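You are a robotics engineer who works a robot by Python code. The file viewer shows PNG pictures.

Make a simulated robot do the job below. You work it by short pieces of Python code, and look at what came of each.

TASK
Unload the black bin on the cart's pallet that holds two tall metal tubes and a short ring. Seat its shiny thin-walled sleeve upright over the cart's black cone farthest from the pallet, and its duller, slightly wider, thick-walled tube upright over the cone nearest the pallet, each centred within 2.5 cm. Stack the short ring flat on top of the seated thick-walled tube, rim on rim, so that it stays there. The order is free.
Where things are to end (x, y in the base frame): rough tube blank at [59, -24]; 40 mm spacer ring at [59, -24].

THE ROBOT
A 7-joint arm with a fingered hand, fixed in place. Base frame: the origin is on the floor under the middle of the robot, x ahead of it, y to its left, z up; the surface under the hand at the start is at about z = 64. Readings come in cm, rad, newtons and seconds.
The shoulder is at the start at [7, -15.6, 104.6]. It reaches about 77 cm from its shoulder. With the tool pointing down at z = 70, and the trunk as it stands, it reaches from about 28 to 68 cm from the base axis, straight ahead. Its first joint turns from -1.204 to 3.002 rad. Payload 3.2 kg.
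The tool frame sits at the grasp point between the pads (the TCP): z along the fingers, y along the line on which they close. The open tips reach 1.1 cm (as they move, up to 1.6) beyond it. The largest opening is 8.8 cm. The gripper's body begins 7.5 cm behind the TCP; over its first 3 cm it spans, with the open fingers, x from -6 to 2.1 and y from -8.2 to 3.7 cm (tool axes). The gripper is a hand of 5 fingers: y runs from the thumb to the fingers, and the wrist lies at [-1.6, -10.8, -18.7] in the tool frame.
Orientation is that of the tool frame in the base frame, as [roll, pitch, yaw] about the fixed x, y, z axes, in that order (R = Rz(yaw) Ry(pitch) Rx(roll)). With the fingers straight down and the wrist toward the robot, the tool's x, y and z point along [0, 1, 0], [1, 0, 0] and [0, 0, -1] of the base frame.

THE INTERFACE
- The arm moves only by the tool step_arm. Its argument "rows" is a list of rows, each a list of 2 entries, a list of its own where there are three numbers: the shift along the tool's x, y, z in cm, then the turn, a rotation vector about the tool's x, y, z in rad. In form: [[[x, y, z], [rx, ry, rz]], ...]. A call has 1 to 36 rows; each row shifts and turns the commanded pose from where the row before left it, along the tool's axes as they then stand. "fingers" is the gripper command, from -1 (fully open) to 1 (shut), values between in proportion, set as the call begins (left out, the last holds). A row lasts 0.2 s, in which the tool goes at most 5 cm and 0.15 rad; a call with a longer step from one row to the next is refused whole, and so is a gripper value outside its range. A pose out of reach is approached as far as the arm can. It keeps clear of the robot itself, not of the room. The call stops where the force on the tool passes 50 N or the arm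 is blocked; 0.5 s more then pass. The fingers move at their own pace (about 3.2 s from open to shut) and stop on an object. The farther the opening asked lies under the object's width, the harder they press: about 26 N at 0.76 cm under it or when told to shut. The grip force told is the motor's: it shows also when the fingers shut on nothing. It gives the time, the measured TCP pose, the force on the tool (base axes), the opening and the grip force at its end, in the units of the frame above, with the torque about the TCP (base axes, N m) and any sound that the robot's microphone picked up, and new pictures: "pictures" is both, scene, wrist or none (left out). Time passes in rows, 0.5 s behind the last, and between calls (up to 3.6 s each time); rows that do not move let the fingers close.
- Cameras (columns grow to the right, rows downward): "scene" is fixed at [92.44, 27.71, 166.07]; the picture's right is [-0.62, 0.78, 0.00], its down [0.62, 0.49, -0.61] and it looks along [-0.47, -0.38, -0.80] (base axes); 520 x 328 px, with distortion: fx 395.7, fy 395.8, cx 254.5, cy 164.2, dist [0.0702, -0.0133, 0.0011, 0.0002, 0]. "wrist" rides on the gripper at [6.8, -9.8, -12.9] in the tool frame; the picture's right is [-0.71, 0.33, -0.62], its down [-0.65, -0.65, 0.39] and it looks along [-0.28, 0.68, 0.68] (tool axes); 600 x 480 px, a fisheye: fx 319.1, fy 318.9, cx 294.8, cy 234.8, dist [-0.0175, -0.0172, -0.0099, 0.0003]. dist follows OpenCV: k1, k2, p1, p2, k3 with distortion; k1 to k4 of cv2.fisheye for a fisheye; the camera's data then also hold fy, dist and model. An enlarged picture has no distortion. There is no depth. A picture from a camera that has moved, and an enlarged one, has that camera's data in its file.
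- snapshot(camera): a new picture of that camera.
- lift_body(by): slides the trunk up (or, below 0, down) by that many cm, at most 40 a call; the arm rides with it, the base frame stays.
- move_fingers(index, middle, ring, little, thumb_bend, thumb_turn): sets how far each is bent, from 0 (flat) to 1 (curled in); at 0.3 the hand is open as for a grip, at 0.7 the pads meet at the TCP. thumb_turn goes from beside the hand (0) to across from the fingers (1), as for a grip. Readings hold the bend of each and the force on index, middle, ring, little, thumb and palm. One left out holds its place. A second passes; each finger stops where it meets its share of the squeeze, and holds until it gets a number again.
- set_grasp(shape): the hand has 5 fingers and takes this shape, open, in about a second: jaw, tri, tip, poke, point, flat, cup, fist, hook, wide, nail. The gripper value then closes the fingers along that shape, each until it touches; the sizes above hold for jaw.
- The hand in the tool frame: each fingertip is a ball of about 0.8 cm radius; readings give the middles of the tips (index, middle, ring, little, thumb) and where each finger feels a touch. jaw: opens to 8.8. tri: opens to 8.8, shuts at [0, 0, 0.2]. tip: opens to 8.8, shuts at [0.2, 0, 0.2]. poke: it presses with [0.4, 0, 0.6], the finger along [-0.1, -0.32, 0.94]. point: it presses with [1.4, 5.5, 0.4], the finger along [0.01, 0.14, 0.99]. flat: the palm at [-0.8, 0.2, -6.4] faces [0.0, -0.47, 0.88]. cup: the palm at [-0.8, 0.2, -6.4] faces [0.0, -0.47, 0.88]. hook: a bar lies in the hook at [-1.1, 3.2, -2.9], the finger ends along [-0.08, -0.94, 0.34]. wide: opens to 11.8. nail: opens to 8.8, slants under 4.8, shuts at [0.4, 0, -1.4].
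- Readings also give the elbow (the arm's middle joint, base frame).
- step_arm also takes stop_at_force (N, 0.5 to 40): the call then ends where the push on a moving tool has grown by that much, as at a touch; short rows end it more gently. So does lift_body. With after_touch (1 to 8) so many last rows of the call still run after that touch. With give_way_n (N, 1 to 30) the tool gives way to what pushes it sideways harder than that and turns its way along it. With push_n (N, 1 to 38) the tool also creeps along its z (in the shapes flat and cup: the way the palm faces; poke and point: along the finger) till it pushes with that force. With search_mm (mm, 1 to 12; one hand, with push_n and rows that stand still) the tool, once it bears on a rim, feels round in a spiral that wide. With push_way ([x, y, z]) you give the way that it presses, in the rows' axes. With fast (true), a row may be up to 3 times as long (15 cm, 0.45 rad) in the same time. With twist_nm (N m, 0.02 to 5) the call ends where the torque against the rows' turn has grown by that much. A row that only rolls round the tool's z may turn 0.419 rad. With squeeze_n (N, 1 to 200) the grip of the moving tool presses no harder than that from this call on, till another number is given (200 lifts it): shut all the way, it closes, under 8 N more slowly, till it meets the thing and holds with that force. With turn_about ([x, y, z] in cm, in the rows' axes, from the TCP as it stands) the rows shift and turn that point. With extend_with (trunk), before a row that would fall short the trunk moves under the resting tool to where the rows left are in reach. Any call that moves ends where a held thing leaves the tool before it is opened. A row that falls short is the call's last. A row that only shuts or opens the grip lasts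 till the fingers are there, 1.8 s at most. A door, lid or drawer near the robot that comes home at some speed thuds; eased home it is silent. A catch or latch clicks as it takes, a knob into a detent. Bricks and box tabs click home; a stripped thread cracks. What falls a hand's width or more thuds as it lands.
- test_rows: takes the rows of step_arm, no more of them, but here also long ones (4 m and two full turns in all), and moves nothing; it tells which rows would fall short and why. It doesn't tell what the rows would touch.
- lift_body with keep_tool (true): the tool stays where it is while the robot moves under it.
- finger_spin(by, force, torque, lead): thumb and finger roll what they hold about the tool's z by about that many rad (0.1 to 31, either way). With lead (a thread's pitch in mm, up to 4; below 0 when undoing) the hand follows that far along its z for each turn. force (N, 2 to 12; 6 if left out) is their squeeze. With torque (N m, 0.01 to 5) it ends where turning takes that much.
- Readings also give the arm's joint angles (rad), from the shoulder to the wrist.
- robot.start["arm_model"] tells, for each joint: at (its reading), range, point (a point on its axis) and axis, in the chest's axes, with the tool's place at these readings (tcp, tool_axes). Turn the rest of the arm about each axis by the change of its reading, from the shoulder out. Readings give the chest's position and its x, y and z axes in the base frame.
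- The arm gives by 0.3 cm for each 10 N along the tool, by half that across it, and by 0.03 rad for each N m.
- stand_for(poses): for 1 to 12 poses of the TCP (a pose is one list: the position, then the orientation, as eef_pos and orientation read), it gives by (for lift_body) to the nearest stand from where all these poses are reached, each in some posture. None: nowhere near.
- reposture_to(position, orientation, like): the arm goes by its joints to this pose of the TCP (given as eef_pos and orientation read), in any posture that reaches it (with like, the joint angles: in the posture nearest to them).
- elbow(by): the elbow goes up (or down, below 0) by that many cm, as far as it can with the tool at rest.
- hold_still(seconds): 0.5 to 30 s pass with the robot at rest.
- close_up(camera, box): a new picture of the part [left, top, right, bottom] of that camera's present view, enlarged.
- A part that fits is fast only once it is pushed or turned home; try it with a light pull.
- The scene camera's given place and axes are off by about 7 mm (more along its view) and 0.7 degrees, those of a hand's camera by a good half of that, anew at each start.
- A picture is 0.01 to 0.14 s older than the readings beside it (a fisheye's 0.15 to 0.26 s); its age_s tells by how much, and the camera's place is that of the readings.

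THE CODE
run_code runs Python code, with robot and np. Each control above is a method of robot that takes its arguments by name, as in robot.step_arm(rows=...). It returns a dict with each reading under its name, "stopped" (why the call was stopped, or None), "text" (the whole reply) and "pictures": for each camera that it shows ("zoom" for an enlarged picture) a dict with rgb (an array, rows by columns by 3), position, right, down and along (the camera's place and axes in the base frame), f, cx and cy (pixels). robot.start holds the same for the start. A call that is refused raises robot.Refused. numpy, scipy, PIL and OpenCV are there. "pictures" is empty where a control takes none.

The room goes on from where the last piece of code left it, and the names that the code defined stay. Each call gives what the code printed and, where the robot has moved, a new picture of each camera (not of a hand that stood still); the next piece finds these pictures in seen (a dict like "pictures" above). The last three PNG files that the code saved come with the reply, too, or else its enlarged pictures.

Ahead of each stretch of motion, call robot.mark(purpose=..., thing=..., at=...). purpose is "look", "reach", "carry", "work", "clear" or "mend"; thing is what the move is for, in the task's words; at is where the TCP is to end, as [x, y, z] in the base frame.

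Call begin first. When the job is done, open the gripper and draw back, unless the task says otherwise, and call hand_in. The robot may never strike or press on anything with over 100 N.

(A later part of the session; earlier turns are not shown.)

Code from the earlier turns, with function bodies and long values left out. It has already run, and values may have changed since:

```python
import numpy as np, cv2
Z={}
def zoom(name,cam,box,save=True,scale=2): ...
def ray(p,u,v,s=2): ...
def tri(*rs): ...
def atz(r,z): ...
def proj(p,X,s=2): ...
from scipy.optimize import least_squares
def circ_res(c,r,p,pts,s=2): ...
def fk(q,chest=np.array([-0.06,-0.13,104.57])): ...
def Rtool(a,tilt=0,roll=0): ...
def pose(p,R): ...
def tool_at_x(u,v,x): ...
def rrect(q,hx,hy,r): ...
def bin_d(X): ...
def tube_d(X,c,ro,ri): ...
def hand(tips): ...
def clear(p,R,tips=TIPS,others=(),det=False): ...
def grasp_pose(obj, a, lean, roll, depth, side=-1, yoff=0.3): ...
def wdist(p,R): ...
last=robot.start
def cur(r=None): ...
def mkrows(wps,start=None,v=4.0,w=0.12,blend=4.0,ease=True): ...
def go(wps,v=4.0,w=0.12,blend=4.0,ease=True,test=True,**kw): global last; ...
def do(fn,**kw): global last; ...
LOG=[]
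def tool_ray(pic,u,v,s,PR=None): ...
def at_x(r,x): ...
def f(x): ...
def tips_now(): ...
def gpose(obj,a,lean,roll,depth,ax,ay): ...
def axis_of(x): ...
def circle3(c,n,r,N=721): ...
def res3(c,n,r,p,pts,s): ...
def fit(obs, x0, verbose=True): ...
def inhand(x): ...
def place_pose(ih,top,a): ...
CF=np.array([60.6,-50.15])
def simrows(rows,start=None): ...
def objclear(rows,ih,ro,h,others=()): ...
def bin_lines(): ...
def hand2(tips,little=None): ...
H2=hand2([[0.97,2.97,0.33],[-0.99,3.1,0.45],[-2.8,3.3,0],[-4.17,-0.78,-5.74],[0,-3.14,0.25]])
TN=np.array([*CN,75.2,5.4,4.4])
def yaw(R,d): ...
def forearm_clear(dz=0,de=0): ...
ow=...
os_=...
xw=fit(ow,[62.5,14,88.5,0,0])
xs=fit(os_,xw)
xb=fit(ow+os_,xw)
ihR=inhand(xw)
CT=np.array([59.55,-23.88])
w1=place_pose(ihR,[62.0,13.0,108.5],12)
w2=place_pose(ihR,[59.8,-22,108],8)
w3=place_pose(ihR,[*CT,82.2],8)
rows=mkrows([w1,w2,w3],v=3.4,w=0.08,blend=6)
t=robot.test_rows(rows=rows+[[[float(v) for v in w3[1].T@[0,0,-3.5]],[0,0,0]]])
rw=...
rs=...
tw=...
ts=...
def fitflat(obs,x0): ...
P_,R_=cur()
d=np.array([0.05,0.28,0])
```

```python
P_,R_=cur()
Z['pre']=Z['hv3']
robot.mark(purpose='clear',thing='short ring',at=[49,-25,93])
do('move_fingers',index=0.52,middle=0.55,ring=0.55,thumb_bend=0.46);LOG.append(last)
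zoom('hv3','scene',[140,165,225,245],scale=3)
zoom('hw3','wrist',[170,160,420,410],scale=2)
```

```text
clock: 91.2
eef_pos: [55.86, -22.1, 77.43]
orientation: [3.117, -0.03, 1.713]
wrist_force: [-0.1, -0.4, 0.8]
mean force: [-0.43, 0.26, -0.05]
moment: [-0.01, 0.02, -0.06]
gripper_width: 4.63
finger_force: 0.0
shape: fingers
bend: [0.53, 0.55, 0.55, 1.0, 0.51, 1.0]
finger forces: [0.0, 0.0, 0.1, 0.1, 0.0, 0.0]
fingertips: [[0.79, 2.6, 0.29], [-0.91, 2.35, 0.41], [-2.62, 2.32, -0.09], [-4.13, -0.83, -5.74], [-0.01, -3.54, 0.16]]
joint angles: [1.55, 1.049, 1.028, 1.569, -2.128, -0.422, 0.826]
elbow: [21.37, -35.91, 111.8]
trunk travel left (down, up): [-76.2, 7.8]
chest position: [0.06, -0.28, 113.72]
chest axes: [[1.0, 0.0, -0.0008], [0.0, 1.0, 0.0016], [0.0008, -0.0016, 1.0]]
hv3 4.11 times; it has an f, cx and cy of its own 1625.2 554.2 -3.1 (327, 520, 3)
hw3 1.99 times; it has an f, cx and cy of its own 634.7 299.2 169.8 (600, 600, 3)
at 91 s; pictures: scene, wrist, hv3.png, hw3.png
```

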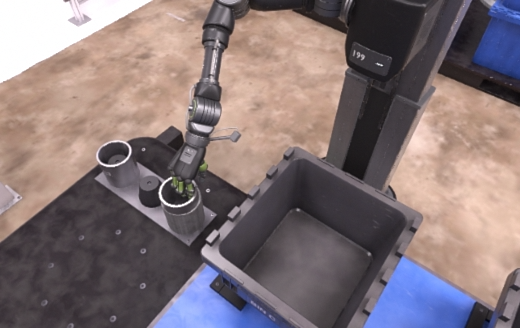

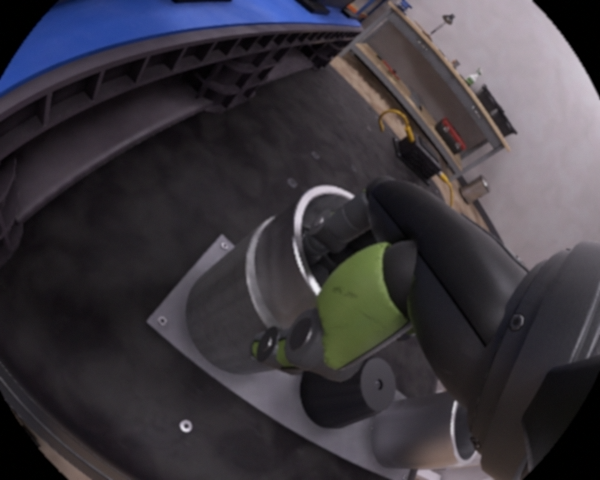

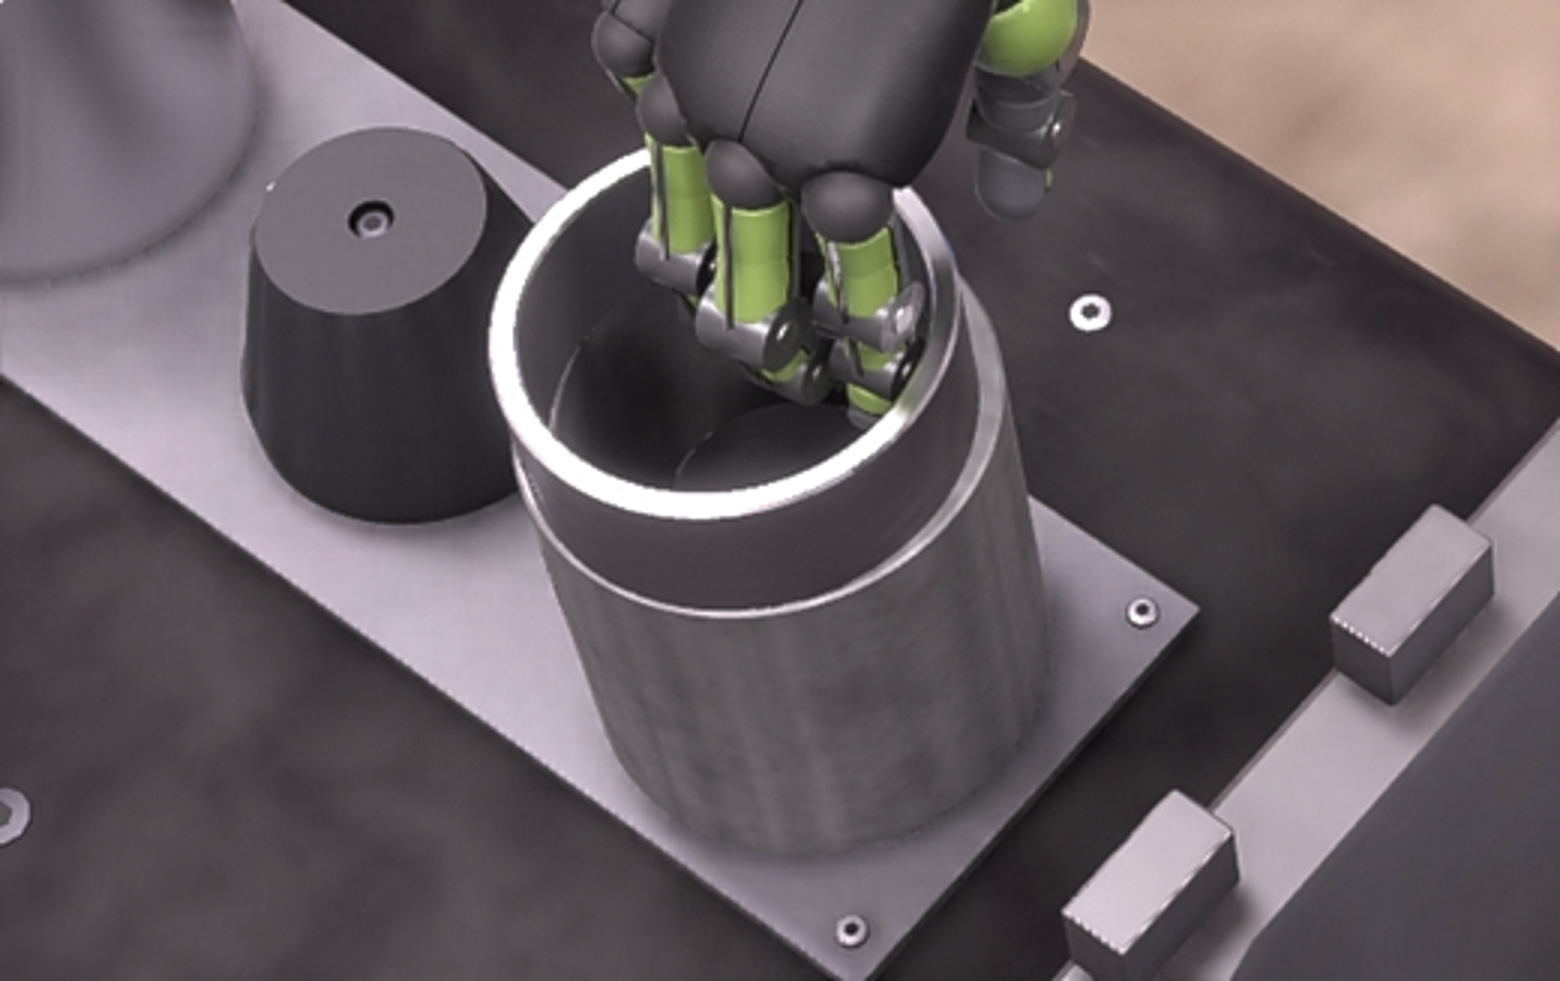

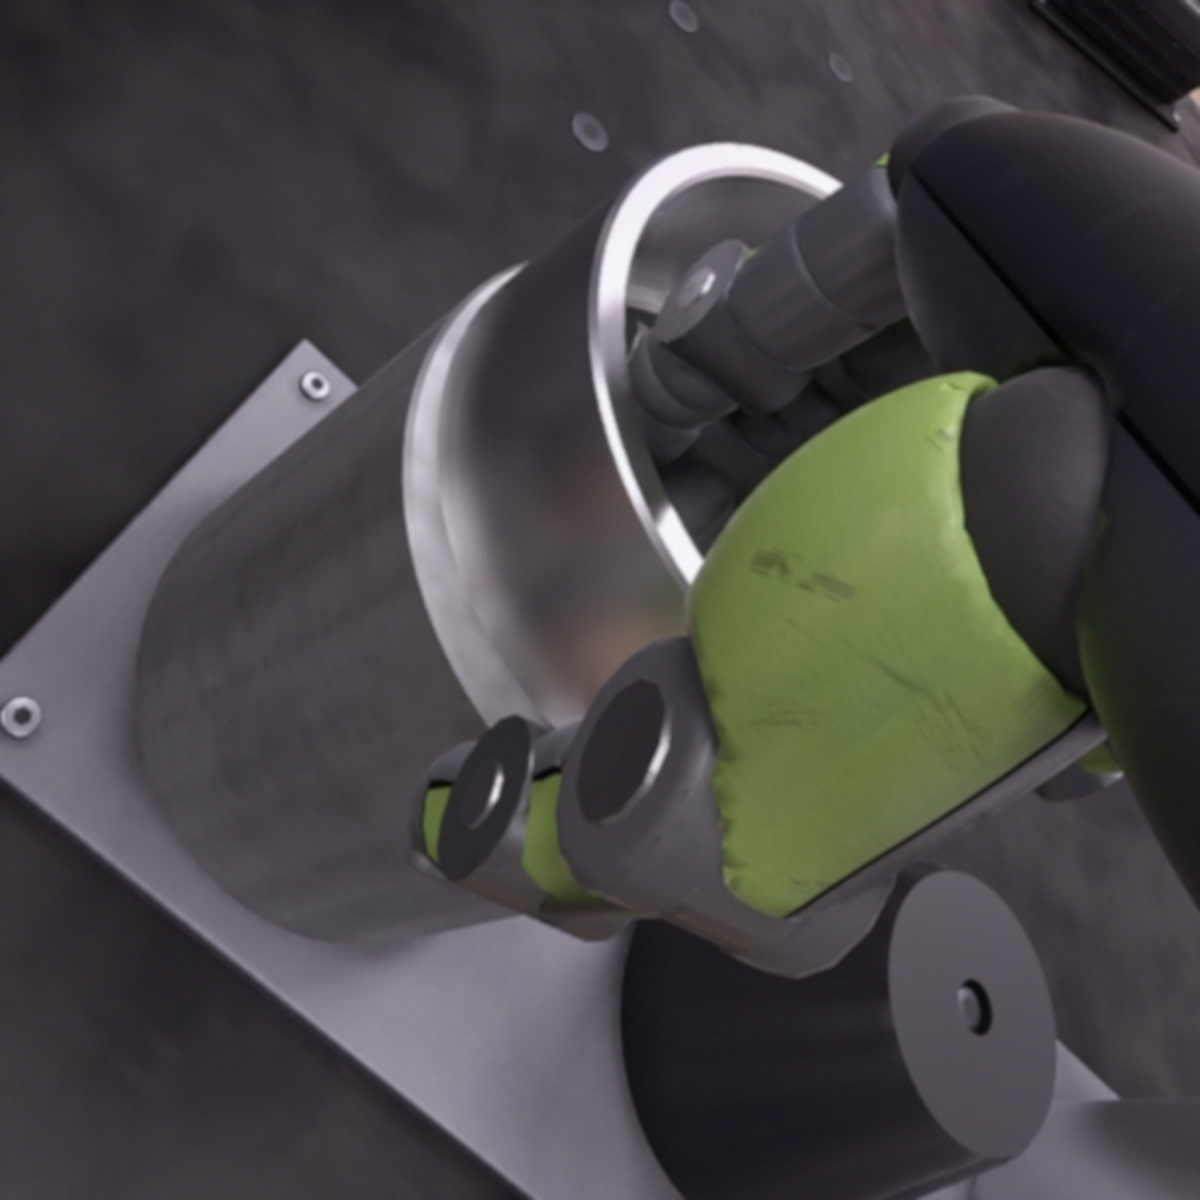

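```python
P_,R_=cur()
steps=[[0.1,-0.3,0.3],[0.1,-0.3,0.9],[0,0,1.6],[0,0,2.0],[0,0,2.0]]
do('step_arm',rows=[[[float(v) for v in R_.T@np.array(s)],[0,0,0]] for s in steps])
P_,R_=cur()
go([(np.array([49,-25,93.]),R_)],v=2.0,fingers=-1)
zoom('fin1','scene',[140,165,225,245],scale=3)
zoom('fin2','scene',[85,125,165,200],scale=3)
zoom('finw','wrist',[100,150,400,450],scale=2)
```

```text
clock: 92.7
eef_pos: [56.12, -22.63, 84.15]
orientation: [3.117, -0.03, 1.713]
wrist_force: [1.1, -0.7, 0.0]
moment: [-0.01, 0.0, 0.03]
gripper_width: 4.71
finger_force: 0.0
shape: fingers
bend: [0.53, 0.55, 0.55, 1.0, 0.51, 1.0]
finger forces: [0.0, 0.1, 0.0, 0.0, 0.1, 0.1]
fingertips: [[0.79, 2.6, 0.29], [-0.91, 2.35, 0.41], [-2.62, 2.32, -0.09], [-4.13, -0.83, -5.74], [-0.01, -3.54, 0.16]]
joint angles: [1.738, 1.147, 1.021, 1.677, -1.929, -0.559, 0.639]
elbow: [19.56, -37.19, 114.15]
joints allow a turn about the tool's z of: [2.269, 0.0]
trunk travel left (down, up): [-76.2, 7.8]
chest position: [0.07, -0.29, 113.72]
chest axes: [[1.0, 0.0, -0.0009], [0.0, 1.0, 0.0016], [0.0009, -0.0016, 1.0]]
8 rows
clock: 95.2
eef_pos: [48.96, -24.99, 92.94]
orientation: [3.117, -0.03, 1.713]
wrist_force: [0.3, -0.6, -0.7]
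moment: [0.04, -0.06, 0.03]
gripper_width: 8.77
finger_force: 0.1
shape: jaw
bend: [0.3, 0.3, 0.31, 0.3, 0.3, 0.98]
finger forces: [0.0, 0.0, 0.0, 0.1, 0.0, 0.0]
fingertips: [[0.71, 5.0, -0.07], [-0.95, 5.15, 0.43], [-2.79, 5.08, -0.11], [-4.61, 4.76, -2.03], [-0.11, -5.26, 0.3]]
joint angles: [1.983, 1.55, 1.082, 2.047, -1.859, -0.867, 0.468]
elbow: [10.25, -40.04, 113.86]
joints allow a turn about the tool's z of: [2.793, -2.967]
trunk travel left (down, up): [-76.2, 7.8]
chest position: [-0.05, -0.13, 113.7]
chest axes: [[1.0, 0.0, -0.0003], [0.0, 1.0, 0.0017], [0.0003, -0.0017, 1.0]]
fin1 4.11 times; it has an f, cx and cy of its own 1625.2 554.2 -3.1 (327, 520, 3)
fin2 4.39 times; it has an f, cx and cy of its own 1735.4 822.6 171.1 (327, 520, 3)
finw 1.40 times; it has an f, cx and cy of its own 445.2 412.2 142.9 (600, 600, 3)
at 95 s; pictures: scene, wrist, fin1.png, fin2.png, finw.png
```

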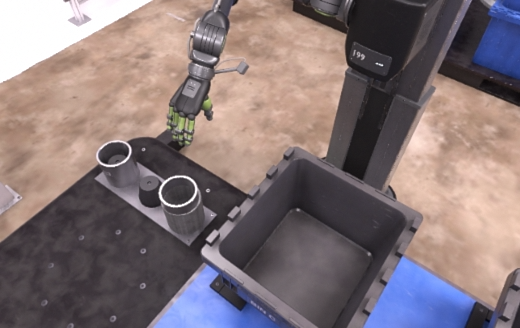

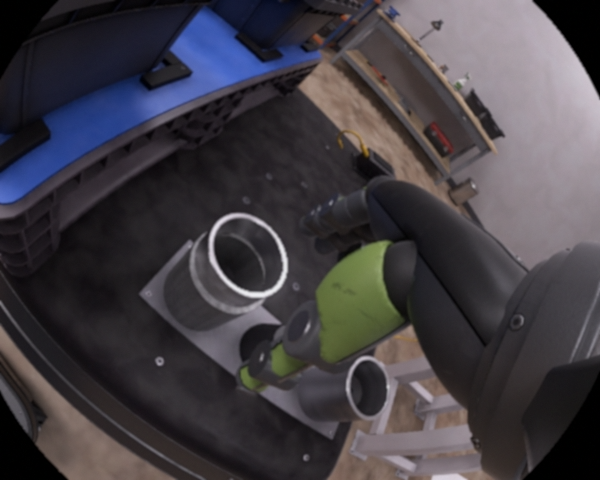

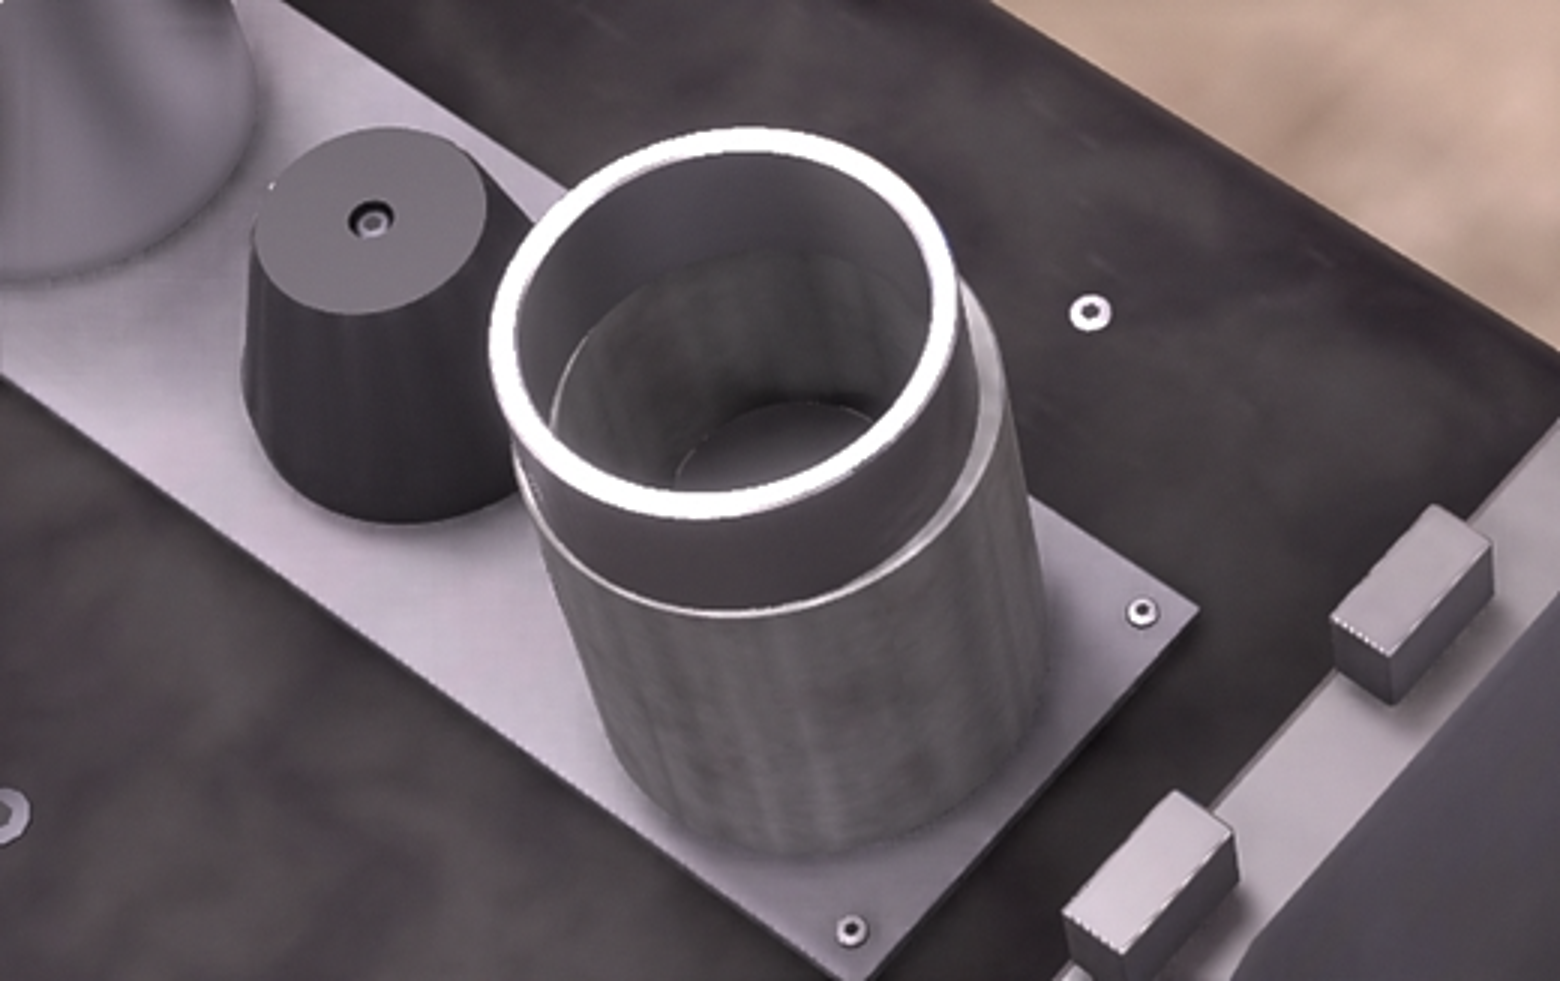

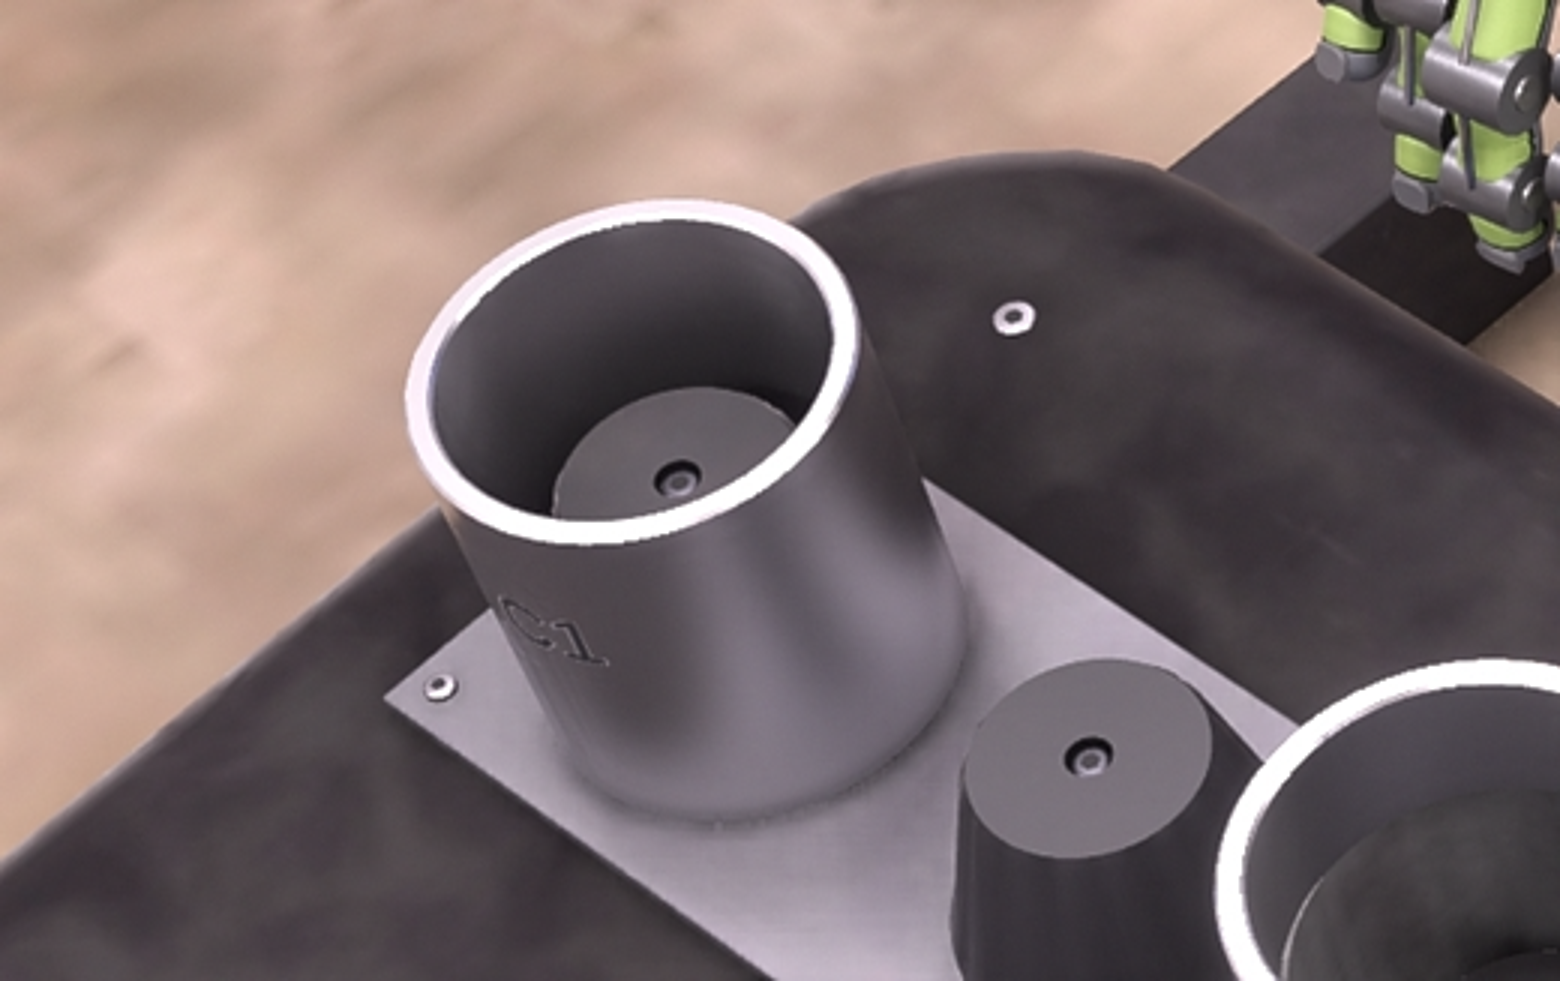

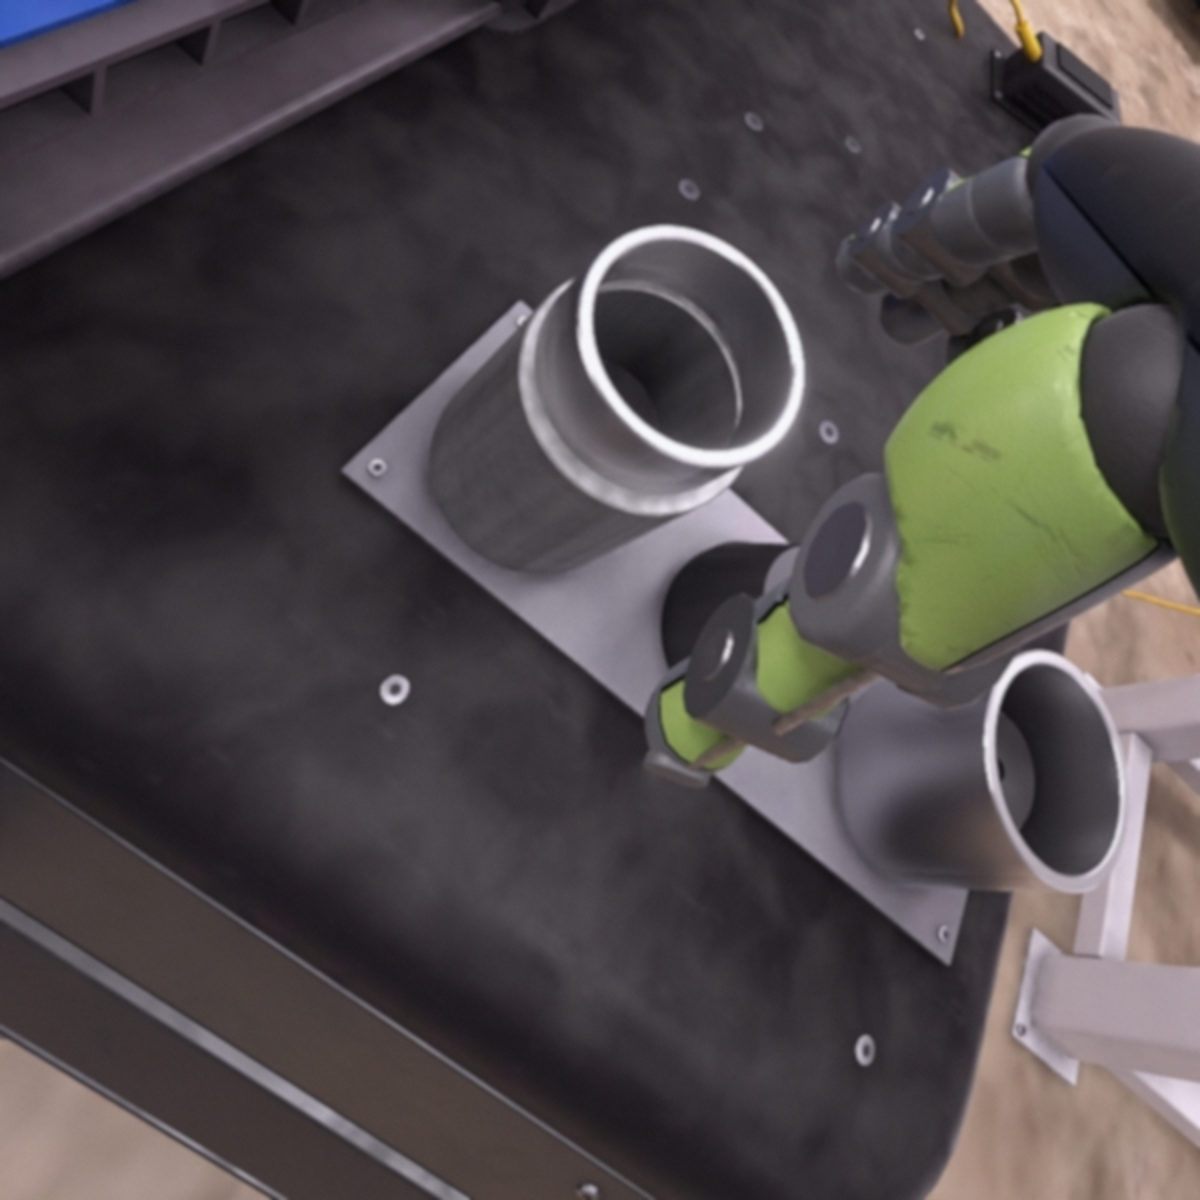

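```python
print('ring');x=fit([('fin1',3,5.0,0,[(750,127),(640,152),(545,218),(490,340),(520,440),(600,501),(700,520),(820,490),(915,412),(957,300),(930,205),(850,144)]),
('finw',2,5.0,0,[(665,225),(610,243),(580,295),(586,365),(635,432),(715,467),(775,446),(804,375),(782,298),(730,244)])],[59.8,-23.9,79.2,0,0])
print('tube');y=fit([('fin1',3,5.4,0,[(545,535),(630,600),(730,617),(860,588),(960,510),(1003,390),(975,290)]),
('finw',2,5.4,0,[(560,286),(528,325),(519,380),(540,445),(590,495),(660,516),(720,494)]),('finw',2,5.4,11,[(431,450),(437,505),(475,553),(530,574)])],[59.5,-23.9,75.2,0,0])
print('sleeve');s_=fit([('fin2',3,5.0,0,[(680,198),(570,220),(465,287),(405,395),(430,480),(500,530),(590,546),(710,520),(815,440),(860,335),(835,260),(770,213)]),
('finw',2,5.0,0,[(1035,651),(998,680),(984,745),(1000,815),(1040,875),(1080,892),(1115,860),(1126,795),(1110,720),(1075,668)])],[*CF,75.2,0,0])
print('ring-tube',x[:3]-y[:3],'tube-cone',y[:2]-[59.41,-23.93],'sleeve-cone',s_[:2]-[60.65,-50.17])
```

```text
ring
top [ 59.83 -23.73  79.2 ] tilt deg (toward x,y) [ 0.87 -1.12] rms 0.031
tube
top [ 59.52 -23.89  75.24] tilt deg (toward x,y) [-0.52  0.47] rms 0.033
sleeve
top [ 60.58 -49.99  75.38] tilt deg (toward x,y) [ 1.28 -1.14] rms 0.085
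ring-tube [0.31 0.16 3.96] tube-cone [0.11 0.04] sleeve-cone [-0.07  0.18]
at 95 s; pictures: none, as the robot has not moved
```

Request:
hand_in()

```text
Handed in.
```

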